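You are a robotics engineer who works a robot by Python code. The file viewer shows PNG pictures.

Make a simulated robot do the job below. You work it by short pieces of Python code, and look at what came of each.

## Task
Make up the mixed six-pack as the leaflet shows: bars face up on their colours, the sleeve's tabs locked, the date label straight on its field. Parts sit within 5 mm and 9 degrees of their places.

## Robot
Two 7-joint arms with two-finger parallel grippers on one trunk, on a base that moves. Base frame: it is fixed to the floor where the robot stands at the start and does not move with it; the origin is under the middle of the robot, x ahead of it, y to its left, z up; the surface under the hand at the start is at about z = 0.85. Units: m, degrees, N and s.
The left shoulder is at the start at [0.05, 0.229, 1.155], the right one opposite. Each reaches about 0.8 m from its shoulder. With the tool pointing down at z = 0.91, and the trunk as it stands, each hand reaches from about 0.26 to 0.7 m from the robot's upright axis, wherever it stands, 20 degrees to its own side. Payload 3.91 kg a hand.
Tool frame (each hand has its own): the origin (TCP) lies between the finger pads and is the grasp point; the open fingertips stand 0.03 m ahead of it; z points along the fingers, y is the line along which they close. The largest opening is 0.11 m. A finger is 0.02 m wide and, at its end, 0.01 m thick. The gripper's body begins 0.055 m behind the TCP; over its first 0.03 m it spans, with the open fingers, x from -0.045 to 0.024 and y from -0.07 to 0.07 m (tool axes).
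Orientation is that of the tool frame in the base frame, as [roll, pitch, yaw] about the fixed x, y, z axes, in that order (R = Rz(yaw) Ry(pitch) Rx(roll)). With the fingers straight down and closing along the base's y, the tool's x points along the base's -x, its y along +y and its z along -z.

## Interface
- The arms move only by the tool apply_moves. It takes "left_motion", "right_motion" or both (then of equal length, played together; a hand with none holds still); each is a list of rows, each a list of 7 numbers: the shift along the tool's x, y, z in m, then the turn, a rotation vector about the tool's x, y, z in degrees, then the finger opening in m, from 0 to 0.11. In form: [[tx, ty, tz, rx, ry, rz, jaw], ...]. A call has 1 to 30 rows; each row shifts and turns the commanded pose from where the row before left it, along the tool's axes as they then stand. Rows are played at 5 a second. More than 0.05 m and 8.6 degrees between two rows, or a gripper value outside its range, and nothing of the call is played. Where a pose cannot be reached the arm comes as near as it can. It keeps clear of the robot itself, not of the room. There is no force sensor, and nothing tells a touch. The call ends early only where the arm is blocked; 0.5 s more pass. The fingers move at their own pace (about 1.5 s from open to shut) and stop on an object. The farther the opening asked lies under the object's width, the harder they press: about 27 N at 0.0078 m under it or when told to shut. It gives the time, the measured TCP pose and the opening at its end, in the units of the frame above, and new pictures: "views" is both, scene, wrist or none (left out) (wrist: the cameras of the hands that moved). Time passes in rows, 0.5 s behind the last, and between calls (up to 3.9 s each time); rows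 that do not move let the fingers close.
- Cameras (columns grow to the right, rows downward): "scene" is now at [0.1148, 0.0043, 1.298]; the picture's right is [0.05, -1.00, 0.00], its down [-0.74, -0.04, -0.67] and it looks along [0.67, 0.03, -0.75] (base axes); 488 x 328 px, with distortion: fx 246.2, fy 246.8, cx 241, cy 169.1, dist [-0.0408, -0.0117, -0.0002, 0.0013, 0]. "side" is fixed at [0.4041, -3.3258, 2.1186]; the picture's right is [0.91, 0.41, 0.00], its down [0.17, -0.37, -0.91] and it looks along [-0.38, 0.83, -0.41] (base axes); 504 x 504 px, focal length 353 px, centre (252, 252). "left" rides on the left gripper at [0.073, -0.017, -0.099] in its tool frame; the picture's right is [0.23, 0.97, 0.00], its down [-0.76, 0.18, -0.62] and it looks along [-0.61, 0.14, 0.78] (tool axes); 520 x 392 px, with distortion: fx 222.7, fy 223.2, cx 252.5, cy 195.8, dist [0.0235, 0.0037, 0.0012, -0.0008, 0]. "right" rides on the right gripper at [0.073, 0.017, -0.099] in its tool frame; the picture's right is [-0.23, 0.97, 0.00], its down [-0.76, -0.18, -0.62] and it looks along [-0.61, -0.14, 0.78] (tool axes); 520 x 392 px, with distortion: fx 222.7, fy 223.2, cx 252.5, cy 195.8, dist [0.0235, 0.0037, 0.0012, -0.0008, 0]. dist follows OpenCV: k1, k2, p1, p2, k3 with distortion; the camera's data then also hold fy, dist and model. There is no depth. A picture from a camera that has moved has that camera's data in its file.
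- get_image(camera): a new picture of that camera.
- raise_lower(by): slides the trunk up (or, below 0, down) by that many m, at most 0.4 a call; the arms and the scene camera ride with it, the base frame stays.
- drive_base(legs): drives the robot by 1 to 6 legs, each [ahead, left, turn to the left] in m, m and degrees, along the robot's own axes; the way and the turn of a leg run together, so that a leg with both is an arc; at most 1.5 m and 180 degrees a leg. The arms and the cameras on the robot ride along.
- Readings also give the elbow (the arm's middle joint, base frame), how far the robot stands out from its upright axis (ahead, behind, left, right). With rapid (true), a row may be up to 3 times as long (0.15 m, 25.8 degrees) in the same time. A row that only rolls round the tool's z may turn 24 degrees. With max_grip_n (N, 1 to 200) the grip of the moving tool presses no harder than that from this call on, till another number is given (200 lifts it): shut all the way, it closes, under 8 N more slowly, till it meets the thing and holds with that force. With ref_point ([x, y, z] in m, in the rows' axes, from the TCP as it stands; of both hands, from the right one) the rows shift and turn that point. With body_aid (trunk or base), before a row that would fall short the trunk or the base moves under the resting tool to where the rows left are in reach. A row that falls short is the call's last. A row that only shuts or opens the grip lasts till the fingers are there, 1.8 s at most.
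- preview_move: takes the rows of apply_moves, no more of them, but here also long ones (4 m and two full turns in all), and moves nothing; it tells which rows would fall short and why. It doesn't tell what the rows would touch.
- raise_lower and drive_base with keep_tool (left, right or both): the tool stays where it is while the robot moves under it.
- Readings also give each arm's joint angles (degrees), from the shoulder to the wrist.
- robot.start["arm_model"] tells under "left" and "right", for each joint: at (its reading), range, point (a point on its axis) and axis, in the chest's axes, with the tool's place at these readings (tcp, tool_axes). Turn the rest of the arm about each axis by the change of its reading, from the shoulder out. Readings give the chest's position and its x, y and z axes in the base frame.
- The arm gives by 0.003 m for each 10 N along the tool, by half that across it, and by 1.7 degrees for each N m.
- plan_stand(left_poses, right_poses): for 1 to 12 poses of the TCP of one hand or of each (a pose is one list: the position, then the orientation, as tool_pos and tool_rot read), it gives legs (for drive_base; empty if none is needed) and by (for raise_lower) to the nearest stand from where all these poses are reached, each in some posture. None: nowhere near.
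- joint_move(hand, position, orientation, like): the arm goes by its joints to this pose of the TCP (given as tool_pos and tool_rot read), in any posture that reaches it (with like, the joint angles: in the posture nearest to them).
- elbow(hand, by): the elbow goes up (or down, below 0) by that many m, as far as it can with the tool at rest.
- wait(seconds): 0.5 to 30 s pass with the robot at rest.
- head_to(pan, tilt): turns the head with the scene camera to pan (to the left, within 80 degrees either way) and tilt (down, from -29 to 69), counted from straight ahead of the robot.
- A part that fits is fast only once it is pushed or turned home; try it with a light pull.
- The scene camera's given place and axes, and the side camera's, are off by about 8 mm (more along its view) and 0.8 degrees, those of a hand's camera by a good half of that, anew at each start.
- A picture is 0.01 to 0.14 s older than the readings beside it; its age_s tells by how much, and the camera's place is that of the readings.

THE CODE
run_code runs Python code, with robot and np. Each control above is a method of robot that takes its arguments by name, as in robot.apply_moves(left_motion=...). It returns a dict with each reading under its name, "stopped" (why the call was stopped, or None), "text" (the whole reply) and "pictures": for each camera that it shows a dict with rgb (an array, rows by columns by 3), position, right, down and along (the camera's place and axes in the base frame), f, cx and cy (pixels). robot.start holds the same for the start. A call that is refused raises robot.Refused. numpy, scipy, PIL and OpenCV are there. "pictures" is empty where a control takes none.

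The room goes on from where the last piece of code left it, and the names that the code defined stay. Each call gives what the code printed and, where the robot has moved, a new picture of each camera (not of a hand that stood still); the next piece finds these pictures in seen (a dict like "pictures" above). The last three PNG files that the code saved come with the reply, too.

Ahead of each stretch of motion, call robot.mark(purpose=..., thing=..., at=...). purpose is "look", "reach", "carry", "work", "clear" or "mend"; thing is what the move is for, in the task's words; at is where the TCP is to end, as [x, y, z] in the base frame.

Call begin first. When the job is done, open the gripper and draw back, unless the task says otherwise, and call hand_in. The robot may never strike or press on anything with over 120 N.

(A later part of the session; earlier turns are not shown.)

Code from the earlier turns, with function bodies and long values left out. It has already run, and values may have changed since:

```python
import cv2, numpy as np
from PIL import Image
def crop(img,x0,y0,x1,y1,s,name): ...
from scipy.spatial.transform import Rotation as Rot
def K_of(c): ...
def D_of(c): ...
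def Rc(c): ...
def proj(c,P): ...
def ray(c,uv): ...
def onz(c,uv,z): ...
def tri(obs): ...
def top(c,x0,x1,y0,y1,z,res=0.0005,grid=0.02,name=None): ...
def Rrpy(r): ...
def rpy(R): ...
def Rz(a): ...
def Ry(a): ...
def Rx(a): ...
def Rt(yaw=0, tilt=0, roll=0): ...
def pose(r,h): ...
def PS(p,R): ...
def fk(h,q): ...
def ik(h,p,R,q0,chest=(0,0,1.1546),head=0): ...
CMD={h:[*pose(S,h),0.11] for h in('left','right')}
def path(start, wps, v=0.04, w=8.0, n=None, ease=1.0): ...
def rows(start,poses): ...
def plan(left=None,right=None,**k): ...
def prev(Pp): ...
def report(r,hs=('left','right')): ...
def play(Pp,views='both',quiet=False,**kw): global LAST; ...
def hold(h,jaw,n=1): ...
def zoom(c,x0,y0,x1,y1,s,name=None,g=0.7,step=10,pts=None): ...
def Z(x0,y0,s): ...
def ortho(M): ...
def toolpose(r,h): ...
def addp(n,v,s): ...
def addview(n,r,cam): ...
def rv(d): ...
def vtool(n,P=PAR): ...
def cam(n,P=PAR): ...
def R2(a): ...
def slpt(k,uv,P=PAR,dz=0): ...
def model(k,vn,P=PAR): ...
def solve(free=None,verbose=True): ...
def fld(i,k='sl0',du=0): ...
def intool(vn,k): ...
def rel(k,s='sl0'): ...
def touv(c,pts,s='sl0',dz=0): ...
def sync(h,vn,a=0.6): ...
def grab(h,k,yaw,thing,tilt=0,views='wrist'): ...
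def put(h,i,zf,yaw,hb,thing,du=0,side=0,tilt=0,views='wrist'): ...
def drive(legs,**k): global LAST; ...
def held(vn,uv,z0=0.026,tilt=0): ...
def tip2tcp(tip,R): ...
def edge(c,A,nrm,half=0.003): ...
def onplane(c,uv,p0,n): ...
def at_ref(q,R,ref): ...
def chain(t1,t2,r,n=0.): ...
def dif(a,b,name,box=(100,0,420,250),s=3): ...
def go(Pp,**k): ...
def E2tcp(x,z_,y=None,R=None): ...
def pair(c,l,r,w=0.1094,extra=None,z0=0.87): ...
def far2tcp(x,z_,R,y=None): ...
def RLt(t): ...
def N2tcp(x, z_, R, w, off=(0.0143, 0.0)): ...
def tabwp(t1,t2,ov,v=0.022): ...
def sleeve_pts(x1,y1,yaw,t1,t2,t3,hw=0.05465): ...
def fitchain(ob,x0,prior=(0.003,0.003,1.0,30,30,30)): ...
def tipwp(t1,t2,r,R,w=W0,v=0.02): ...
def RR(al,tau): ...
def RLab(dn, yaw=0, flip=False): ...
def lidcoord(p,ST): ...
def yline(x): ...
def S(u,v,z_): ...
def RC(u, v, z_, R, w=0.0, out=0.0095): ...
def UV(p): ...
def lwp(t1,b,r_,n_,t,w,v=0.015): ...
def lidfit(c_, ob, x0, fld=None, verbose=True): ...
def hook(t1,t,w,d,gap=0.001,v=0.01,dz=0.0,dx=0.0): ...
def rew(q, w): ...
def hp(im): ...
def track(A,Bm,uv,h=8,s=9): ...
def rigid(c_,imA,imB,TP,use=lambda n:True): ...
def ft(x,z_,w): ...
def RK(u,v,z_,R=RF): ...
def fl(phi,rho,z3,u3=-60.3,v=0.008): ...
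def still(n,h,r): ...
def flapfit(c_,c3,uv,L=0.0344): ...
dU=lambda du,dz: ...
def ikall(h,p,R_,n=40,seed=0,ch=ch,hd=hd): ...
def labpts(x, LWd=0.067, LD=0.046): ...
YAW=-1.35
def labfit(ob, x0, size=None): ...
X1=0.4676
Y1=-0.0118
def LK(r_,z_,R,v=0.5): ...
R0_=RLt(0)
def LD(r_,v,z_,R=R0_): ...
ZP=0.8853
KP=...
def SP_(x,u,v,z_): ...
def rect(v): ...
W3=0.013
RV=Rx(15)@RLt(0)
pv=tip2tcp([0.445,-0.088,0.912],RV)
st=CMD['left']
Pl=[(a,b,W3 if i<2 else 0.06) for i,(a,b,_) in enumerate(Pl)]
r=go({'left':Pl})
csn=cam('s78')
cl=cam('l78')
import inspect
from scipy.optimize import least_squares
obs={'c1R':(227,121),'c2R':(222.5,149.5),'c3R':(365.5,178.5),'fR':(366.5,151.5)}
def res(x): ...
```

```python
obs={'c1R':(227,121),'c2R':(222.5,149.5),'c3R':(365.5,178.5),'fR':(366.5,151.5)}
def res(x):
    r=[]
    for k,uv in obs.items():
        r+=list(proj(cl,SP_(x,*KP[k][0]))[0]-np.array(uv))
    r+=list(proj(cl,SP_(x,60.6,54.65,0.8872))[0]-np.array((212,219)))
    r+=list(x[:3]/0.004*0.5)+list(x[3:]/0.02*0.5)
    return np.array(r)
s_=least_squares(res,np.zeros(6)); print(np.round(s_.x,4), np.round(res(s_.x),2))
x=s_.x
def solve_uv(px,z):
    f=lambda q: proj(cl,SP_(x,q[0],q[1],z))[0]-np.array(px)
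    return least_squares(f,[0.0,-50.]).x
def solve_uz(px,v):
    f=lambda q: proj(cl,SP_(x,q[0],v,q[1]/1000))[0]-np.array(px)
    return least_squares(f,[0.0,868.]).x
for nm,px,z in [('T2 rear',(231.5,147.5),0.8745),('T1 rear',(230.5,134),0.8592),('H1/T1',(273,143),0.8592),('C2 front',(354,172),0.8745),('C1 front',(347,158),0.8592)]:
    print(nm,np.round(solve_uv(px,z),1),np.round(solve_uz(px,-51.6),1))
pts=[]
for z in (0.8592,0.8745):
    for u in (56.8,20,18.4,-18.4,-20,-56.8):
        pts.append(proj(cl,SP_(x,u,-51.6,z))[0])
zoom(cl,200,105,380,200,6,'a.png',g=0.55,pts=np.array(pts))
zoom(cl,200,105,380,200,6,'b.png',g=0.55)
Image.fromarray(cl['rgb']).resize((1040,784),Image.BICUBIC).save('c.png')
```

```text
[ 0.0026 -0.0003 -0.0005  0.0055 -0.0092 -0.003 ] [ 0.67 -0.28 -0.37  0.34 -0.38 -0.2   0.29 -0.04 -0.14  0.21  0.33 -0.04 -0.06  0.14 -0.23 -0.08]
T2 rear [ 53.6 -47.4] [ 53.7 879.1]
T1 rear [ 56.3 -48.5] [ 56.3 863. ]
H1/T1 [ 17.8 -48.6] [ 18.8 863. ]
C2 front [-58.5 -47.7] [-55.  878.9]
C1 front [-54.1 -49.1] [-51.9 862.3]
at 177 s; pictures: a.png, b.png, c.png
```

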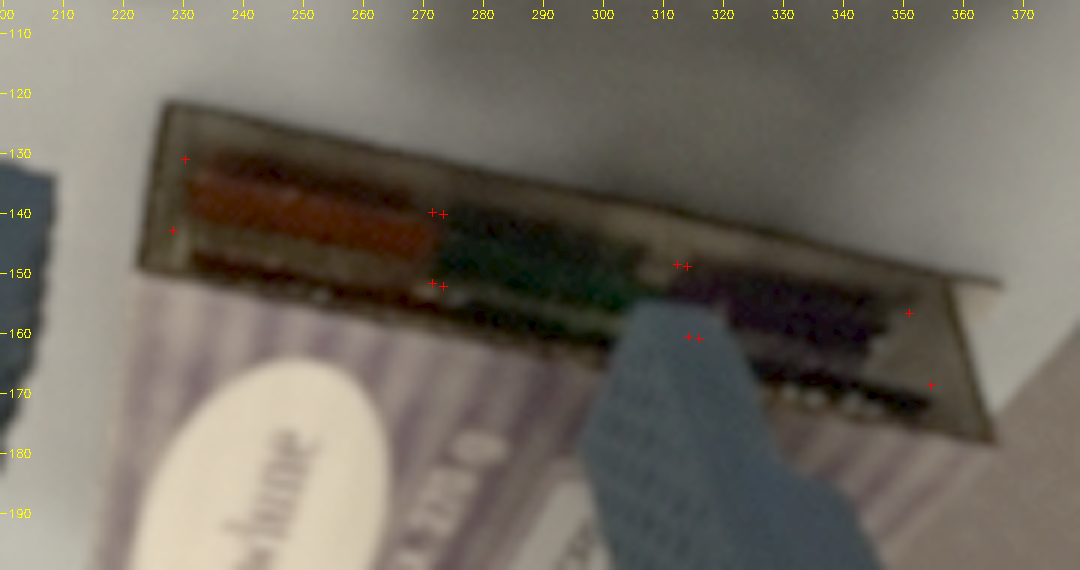

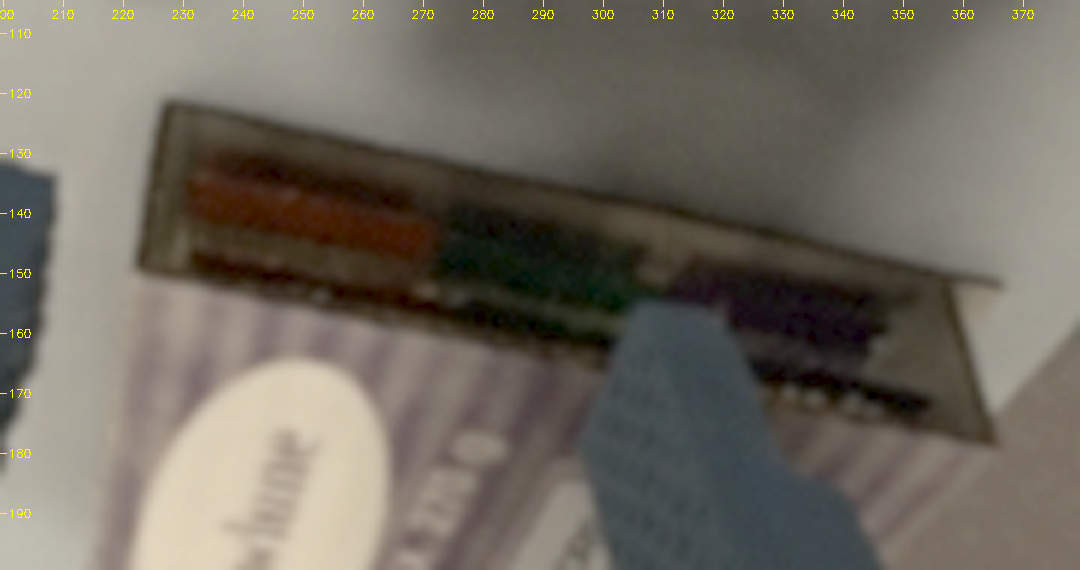

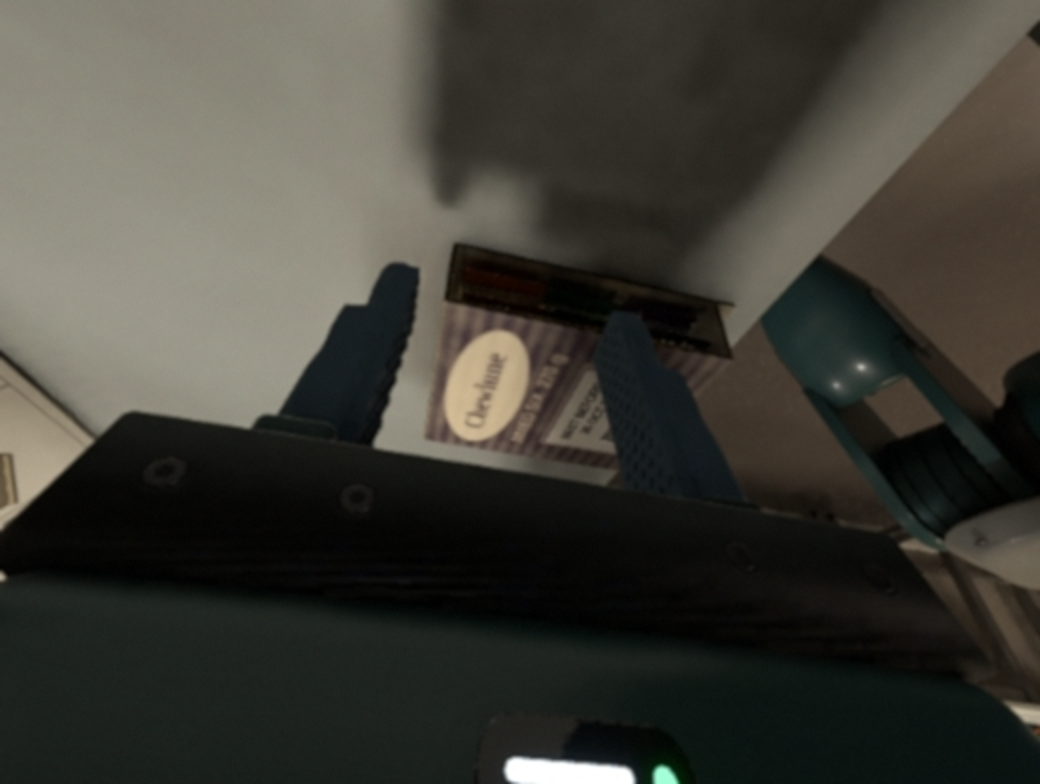

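```python
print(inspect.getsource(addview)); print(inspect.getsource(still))
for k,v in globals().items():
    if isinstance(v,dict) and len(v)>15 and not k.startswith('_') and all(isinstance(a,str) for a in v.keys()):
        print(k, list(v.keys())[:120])
print(cl['position'], UV(cl['position']))
# rectified view of the end plane
def rectify(c,x,v,us,zs):
    U,Z=np.meshgrid(us,zs)
    c_=S(0,0,0.868)
    P=np.array([X1,Y1,0])+(Rz(YAW)@np.stack([(U.ravel()-60.6)/1000,np.full(U.size,v/1000),np.zeros(U.size)])).T
    P[:,2]=Z.ravel()
    P=c_+Rot.from_rotvec(x[3:]).apply(P-c_)+x[:3]
    q=proj(c,P).astype(np.float32)
    return cv2.remap(c['rgb'],q[:,0].reshape(U.shape),q[:,1].reshape(U.shape),cv2.INTER_CUBIC)
im=rectify(cl,x,-51.6,np.arange(70,-80,-0.125),np.arange(0.895,0.842,-0.000125))
im=np.clip(im.astype(float)/70,0,1)**0.7*255
im=im.astype(np.uint8).copy()
for z in (0.8516,0.8592,0.8668,0.8745,0.8821):
    y=int((0.895-z)/0.000125); cv2.line(im,(0,y),(40,y),(255,255,0),1); cv2.putText(im,str(z),(2,y-3),0,0.4,(255,255,0),1)
Image.fromarray(im).save('a.png')
```

```text
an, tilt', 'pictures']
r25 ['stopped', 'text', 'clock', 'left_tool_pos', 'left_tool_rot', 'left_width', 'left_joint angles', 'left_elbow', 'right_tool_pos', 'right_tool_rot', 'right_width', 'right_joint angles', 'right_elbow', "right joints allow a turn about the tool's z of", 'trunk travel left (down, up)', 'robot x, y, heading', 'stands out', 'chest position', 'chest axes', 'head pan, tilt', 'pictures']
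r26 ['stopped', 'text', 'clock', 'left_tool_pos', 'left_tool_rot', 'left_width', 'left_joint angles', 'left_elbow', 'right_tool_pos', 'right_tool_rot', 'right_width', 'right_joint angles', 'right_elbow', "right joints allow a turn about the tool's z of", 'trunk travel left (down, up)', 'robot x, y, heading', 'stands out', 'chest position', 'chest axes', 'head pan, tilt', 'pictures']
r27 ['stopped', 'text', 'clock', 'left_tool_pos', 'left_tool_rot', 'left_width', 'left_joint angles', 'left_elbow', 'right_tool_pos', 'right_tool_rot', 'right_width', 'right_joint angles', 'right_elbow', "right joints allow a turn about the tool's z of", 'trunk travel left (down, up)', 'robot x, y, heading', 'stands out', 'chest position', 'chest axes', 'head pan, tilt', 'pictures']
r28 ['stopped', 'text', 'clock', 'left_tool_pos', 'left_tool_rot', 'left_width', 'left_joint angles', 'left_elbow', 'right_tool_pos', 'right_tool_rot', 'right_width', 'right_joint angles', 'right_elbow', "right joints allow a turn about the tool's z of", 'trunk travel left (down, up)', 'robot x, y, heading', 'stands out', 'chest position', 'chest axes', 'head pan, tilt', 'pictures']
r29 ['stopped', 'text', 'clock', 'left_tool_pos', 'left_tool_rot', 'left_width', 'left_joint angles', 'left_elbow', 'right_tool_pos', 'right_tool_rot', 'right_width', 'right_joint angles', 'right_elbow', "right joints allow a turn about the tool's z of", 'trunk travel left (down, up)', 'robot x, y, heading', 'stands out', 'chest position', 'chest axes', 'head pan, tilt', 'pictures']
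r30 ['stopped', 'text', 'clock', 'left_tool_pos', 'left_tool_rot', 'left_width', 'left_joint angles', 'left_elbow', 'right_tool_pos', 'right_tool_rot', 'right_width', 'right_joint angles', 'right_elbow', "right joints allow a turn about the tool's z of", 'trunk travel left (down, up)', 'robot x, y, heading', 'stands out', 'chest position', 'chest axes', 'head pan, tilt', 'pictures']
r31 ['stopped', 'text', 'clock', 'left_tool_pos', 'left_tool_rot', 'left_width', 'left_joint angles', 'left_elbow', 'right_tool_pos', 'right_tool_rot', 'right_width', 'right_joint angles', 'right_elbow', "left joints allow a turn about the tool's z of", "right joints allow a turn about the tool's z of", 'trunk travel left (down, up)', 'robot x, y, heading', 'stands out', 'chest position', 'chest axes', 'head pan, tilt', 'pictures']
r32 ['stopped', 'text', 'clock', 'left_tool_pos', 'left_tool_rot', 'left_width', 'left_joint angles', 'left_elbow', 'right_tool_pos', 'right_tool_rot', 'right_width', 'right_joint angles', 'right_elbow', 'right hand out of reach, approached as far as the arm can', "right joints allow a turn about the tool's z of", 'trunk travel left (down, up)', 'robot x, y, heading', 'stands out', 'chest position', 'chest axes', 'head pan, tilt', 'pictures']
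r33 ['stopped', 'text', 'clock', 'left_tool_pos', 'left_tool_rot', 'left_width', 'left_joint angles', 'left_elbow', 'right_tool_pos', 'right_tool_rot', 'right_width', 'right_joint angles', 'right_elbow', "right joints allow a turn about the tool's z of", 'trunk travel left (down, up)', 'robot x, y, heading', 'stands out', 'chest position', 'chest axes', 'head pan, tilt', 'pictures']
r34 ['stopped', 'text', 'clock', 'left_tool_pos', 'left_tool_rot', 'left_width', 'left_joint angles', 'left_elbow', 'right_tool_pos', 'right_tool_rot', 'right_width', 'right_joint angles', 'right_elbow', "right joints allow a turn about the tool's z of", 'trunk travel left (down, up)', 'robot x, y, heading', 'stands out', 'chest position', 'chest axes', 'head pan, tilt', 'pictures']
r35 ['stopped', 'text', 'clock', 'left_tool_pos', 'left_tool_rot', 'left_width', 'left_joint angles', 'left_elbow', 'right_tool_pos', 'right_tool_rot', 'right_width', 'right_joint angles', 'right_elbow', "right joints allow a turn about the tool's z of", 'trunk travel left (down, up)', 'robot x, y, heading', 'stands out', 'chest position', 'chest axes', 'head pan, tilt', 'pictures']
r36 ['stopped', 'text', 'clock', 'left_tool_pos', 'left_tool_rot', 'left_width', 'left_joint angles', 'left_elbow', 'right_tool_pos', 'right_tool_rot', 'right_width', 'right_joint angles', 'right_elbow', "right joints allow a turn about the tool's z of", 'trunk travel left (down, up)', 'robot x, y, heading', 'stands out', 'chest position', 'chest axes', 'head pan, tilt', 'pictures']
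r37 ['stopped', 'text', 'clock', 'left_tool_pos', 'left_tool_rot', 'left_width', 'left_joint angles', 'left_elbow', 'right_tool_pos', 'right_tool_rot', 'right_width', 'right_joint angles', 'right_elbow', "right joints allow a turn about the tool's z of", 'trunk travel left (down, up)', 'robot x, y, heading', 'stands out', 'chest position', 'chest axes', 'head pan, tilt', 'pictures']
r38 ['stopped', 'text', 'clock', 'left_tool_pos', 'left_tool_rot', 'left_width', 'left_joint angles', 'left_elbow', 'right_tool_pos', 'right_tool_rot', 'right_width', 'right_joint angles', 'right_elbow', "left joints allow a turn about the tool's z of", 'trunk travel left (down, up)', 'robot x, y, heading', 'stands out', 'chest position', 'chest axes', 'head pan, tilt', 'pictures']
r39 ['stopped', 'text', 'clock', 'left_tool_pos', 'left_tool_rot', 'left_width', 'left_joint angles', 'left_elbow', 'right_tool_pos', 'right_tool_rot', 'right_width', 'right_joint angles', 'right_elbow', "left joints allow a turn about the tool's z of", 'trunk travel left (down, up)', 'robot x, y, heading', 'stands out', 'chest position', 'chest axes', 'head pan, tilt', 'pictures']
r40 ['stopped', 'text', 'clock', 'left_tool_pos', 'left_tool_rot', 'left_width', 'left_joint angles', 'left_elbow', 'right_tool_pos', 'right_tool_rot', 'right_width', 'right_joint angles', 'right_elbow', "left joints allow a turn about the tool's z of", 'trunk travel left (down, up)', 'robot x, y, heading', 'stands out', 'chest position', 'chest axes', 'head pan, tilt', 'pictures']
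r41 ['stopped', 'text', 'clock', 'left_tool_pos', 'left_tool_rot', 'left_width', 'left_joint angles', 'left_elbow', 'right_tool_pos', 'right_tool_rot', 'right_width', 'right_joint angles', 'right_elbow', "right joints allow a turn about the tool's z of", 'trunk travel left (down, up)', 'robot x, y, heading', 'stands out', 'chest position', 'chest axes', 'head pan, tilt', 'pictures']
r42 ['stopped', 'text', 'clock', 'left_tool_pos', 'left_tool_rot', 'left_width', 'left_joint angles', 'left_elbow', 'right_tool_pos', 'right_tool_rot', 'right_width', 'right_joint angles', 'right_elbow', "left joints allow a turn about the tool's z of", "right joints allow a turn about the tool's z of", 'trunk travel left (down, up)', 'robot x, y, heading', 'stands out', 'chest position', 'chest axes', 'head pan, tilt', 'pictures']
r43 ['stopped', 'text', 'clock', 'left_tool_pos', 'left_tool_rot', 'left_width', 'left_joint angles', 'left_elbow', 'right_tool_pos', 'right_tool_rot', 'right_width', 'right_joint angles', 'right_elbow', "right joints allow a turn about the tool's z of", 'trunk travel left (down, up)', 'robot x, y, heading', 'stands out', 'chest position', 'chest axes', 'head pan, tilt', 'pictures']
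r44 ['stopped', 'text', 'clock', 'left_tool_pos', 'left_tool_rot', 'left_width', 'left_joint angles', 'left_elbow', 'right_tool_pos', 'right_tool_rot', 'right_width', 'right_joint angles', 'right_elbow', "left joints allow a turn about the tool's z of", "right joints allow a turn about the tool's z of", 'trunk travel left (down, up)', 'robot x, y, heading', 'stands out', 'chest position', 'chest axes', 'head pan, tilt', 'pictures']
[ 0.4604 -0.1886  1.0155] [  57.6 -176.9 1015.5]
at 177 s; pictures: a.png
```

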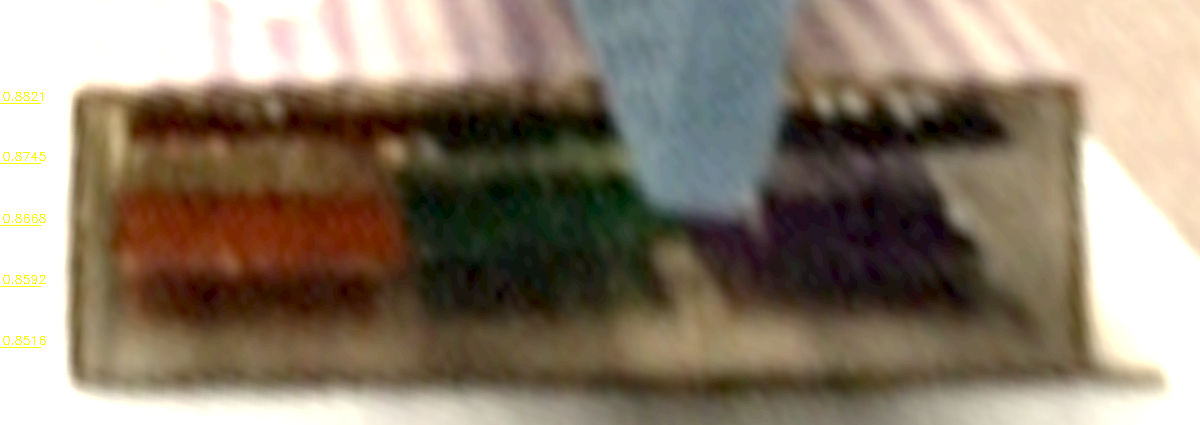

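```python
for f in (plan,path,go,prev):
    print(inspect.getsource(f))
RLn=RLt(0)
print(np.round(RLn,2))
Pfin=plan(left=[(np.array([0.43,-0.06,1.01]),RV,0.08,0.04),(np.array([0.37,0.14,1.06]),Rz(-30)@RLn,0.09,0.04)],
          right=[(np.array([0.27,-0.24,1.02]),CMD['right'][1],0.09,0.02)])
print(type(Pfin))
try:
    print(prev(Pfin))
except Exception as e:
    print('ERR',e)
```

```text
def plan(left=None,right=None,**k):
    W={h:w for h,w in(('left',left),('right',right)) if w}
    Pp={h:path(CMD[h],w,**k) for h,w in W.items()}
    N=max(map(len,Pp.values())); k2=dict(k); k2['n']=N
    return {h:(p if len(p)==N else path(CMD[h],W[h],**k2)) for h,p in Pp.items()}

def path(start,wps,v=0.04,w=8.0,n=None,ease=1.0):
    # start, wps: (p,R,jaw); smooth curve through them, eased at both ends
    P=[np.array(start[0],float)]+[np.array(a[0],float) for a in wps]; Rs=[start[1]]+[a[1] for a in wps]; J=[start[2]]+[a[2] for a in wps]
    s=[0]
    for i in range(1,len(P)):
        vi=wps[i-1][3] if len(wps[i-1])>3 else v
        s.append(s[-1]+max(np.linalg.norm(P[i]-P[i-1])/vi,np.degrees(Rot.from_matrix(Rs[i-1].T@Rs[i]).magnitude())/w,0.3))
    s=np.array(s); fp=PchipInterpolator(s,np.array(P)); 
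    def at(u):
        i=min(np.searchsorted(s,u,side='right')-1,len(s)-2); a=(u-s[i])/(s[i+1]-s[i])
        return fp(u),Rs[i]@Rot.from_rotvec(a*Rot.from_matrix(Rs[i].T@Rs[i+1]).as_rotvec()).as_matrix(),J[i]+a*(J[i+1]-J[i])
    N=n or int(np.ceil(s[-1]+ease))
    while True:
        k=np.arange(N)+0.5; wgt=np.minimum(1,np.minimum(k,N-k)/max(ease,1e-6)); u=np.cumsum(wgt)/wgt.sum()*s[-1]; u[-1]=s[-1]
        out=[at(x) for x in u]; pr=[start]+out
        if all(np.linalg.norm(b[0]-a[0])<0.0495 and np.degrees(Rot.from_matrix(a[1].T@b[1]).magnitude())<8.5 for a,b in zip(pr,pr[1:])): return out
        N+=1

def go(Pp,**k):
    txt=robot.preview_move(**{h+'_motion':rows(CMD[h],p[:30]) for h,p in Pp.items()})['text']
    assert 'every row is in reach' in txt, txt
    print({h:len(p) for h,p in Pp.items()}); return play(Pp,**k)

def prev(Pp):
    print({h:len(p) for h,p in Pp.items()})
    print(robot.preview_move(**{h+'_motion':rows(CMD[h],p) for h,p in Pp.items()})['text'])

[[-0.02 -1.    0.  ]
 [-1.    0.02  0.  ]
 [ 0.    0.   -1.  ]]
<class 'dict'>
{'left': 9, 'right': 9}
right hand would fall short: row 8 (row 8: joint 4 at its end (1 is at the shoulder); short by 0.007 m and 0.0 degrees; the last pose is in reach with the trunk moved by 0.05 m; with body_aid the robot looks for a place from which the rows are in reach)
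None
at 177 s; pictures: scene, side
```

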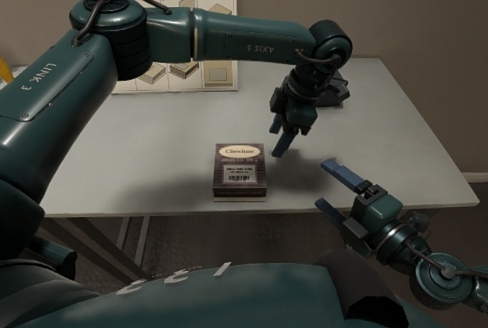

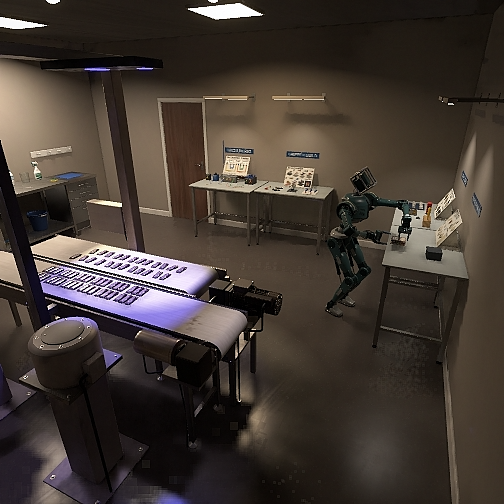

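```python
Pfin=plan(left=[(np.array([0.435,-0.065,1.01]),RV,0.075,0.04),(np.array([0.38,0.14,1.05]),Rz(20)@RLn,0.09,0.04)])
prev(Pfin)
robot.mark(purpose='clear',thing='six-pack',at=[0.38,0.14,1.05])
rF=go(Pfin)
print(rF['text'][:600] if isinstance(rF,dict) else rF)
```

```text
{'left': 9}
every row is in reach
{'left': 9}
t 179.0 stopped None chest [-0.0391, 0.0034, 1.1533]
left [0.3813 0.1388 1.0493] err mm [ 1.3 -1.2 -0.7] deg [-0.13 -0.25 -0.25] w 0.0904 q [104.5, 69.0, -88.2, 126.0, -76.8, 99.0, 6.6] elb [0.2986, 0.4269, 1.1882]
clock: 179.0
left_tool_pos: [0.3813, 0.1388, 1.0493]
left_tool_rot: [-179.8, -0.2, -71.6]
left_width: 0.0904
left_joint angles: [104.5, 69.0, -88.2, 126.0, -76.8, 99.0, 6.6]
left_elbow: [0.2986, 0.4269, 1.1882]
right_tool_pos: [0.3004, -0.1733, 0.9345]
right_tool_rot: [-102.1, 0.2, -62.0]
right_width: 0.0899
right_joint angles: [72.9, 53.7, -116.6, 134.1, -41.9, -40.8, 16.7]
right_elbow: [0.0227, -0.5185, 1.0871]
left joints allow a turn about the tool's z of: [180.0, -160.0]
trunk travel left (down, up): [-0.375, 0.128]
robot x, y, heading: [-0.0392, 0.0028, -19.6]
stands out: [0.433, 0.295,
at 179 s; pictures: scene, left, side
```

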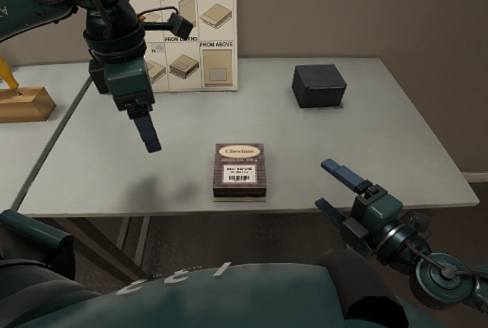

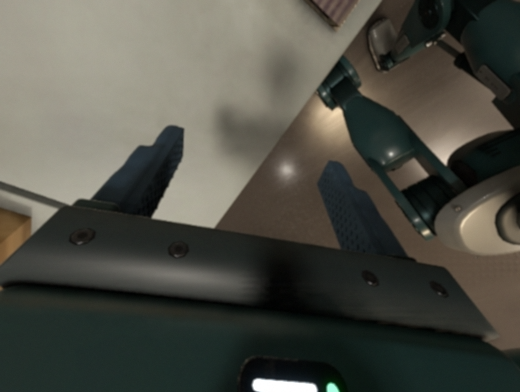

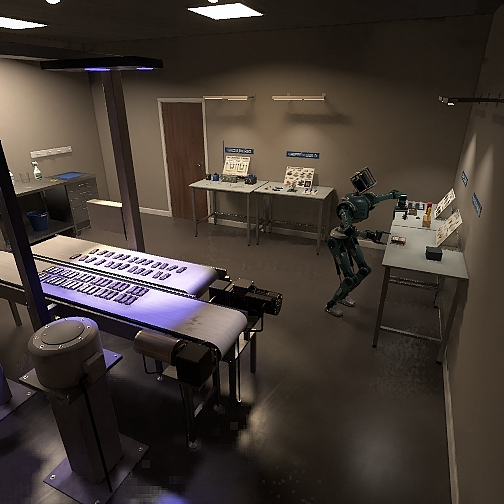

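```python
cs_=robot.get_image(camera='scene')['pictures']['scene']
cr_=robot.get_image(camera='right')['pictures']['right']
zoom(cs_,195,130,290,212,10,'a.png',g=0.8)
Image.fromarray(cr_['rgb']).resize((1040,784),Image.BICUBIC).save('b.png')
```

```text
at 179 s; pictures: a.png, b.png
```

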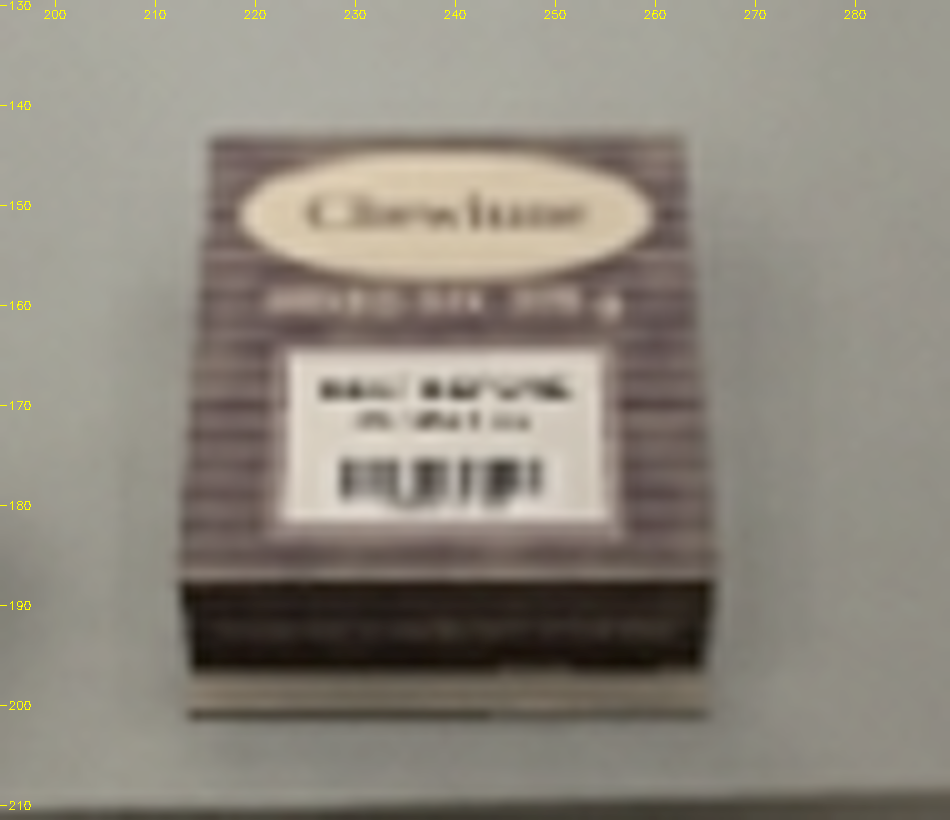

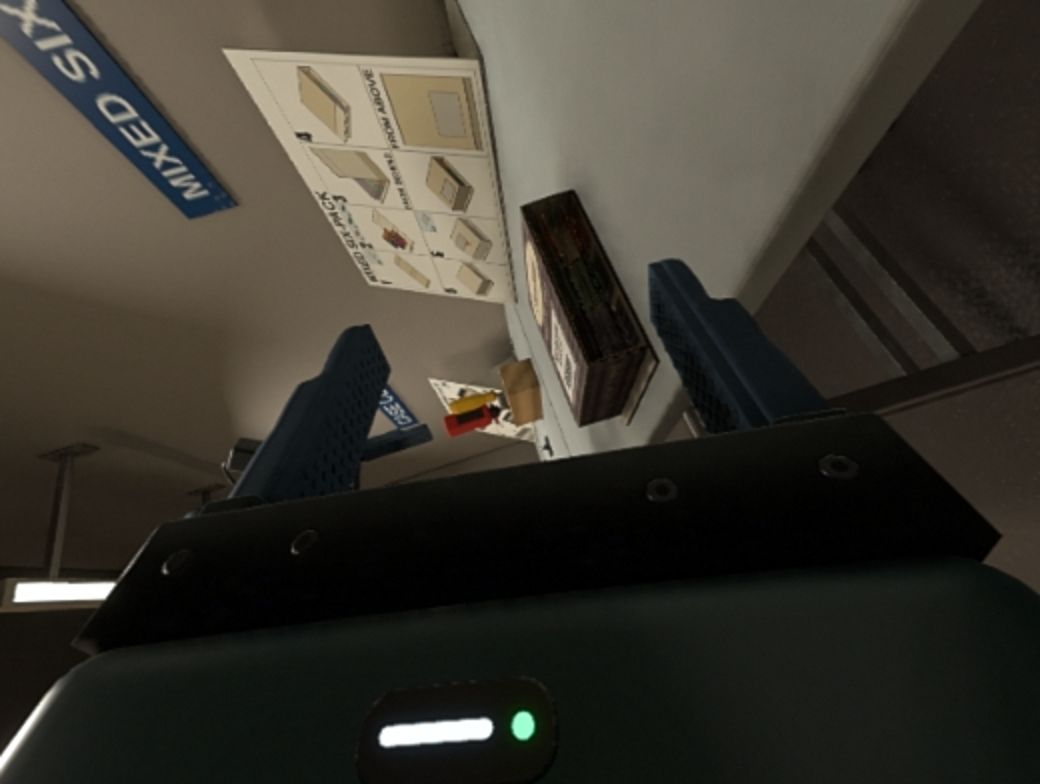

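Request:
hand_in()

```text
Handed in.
```

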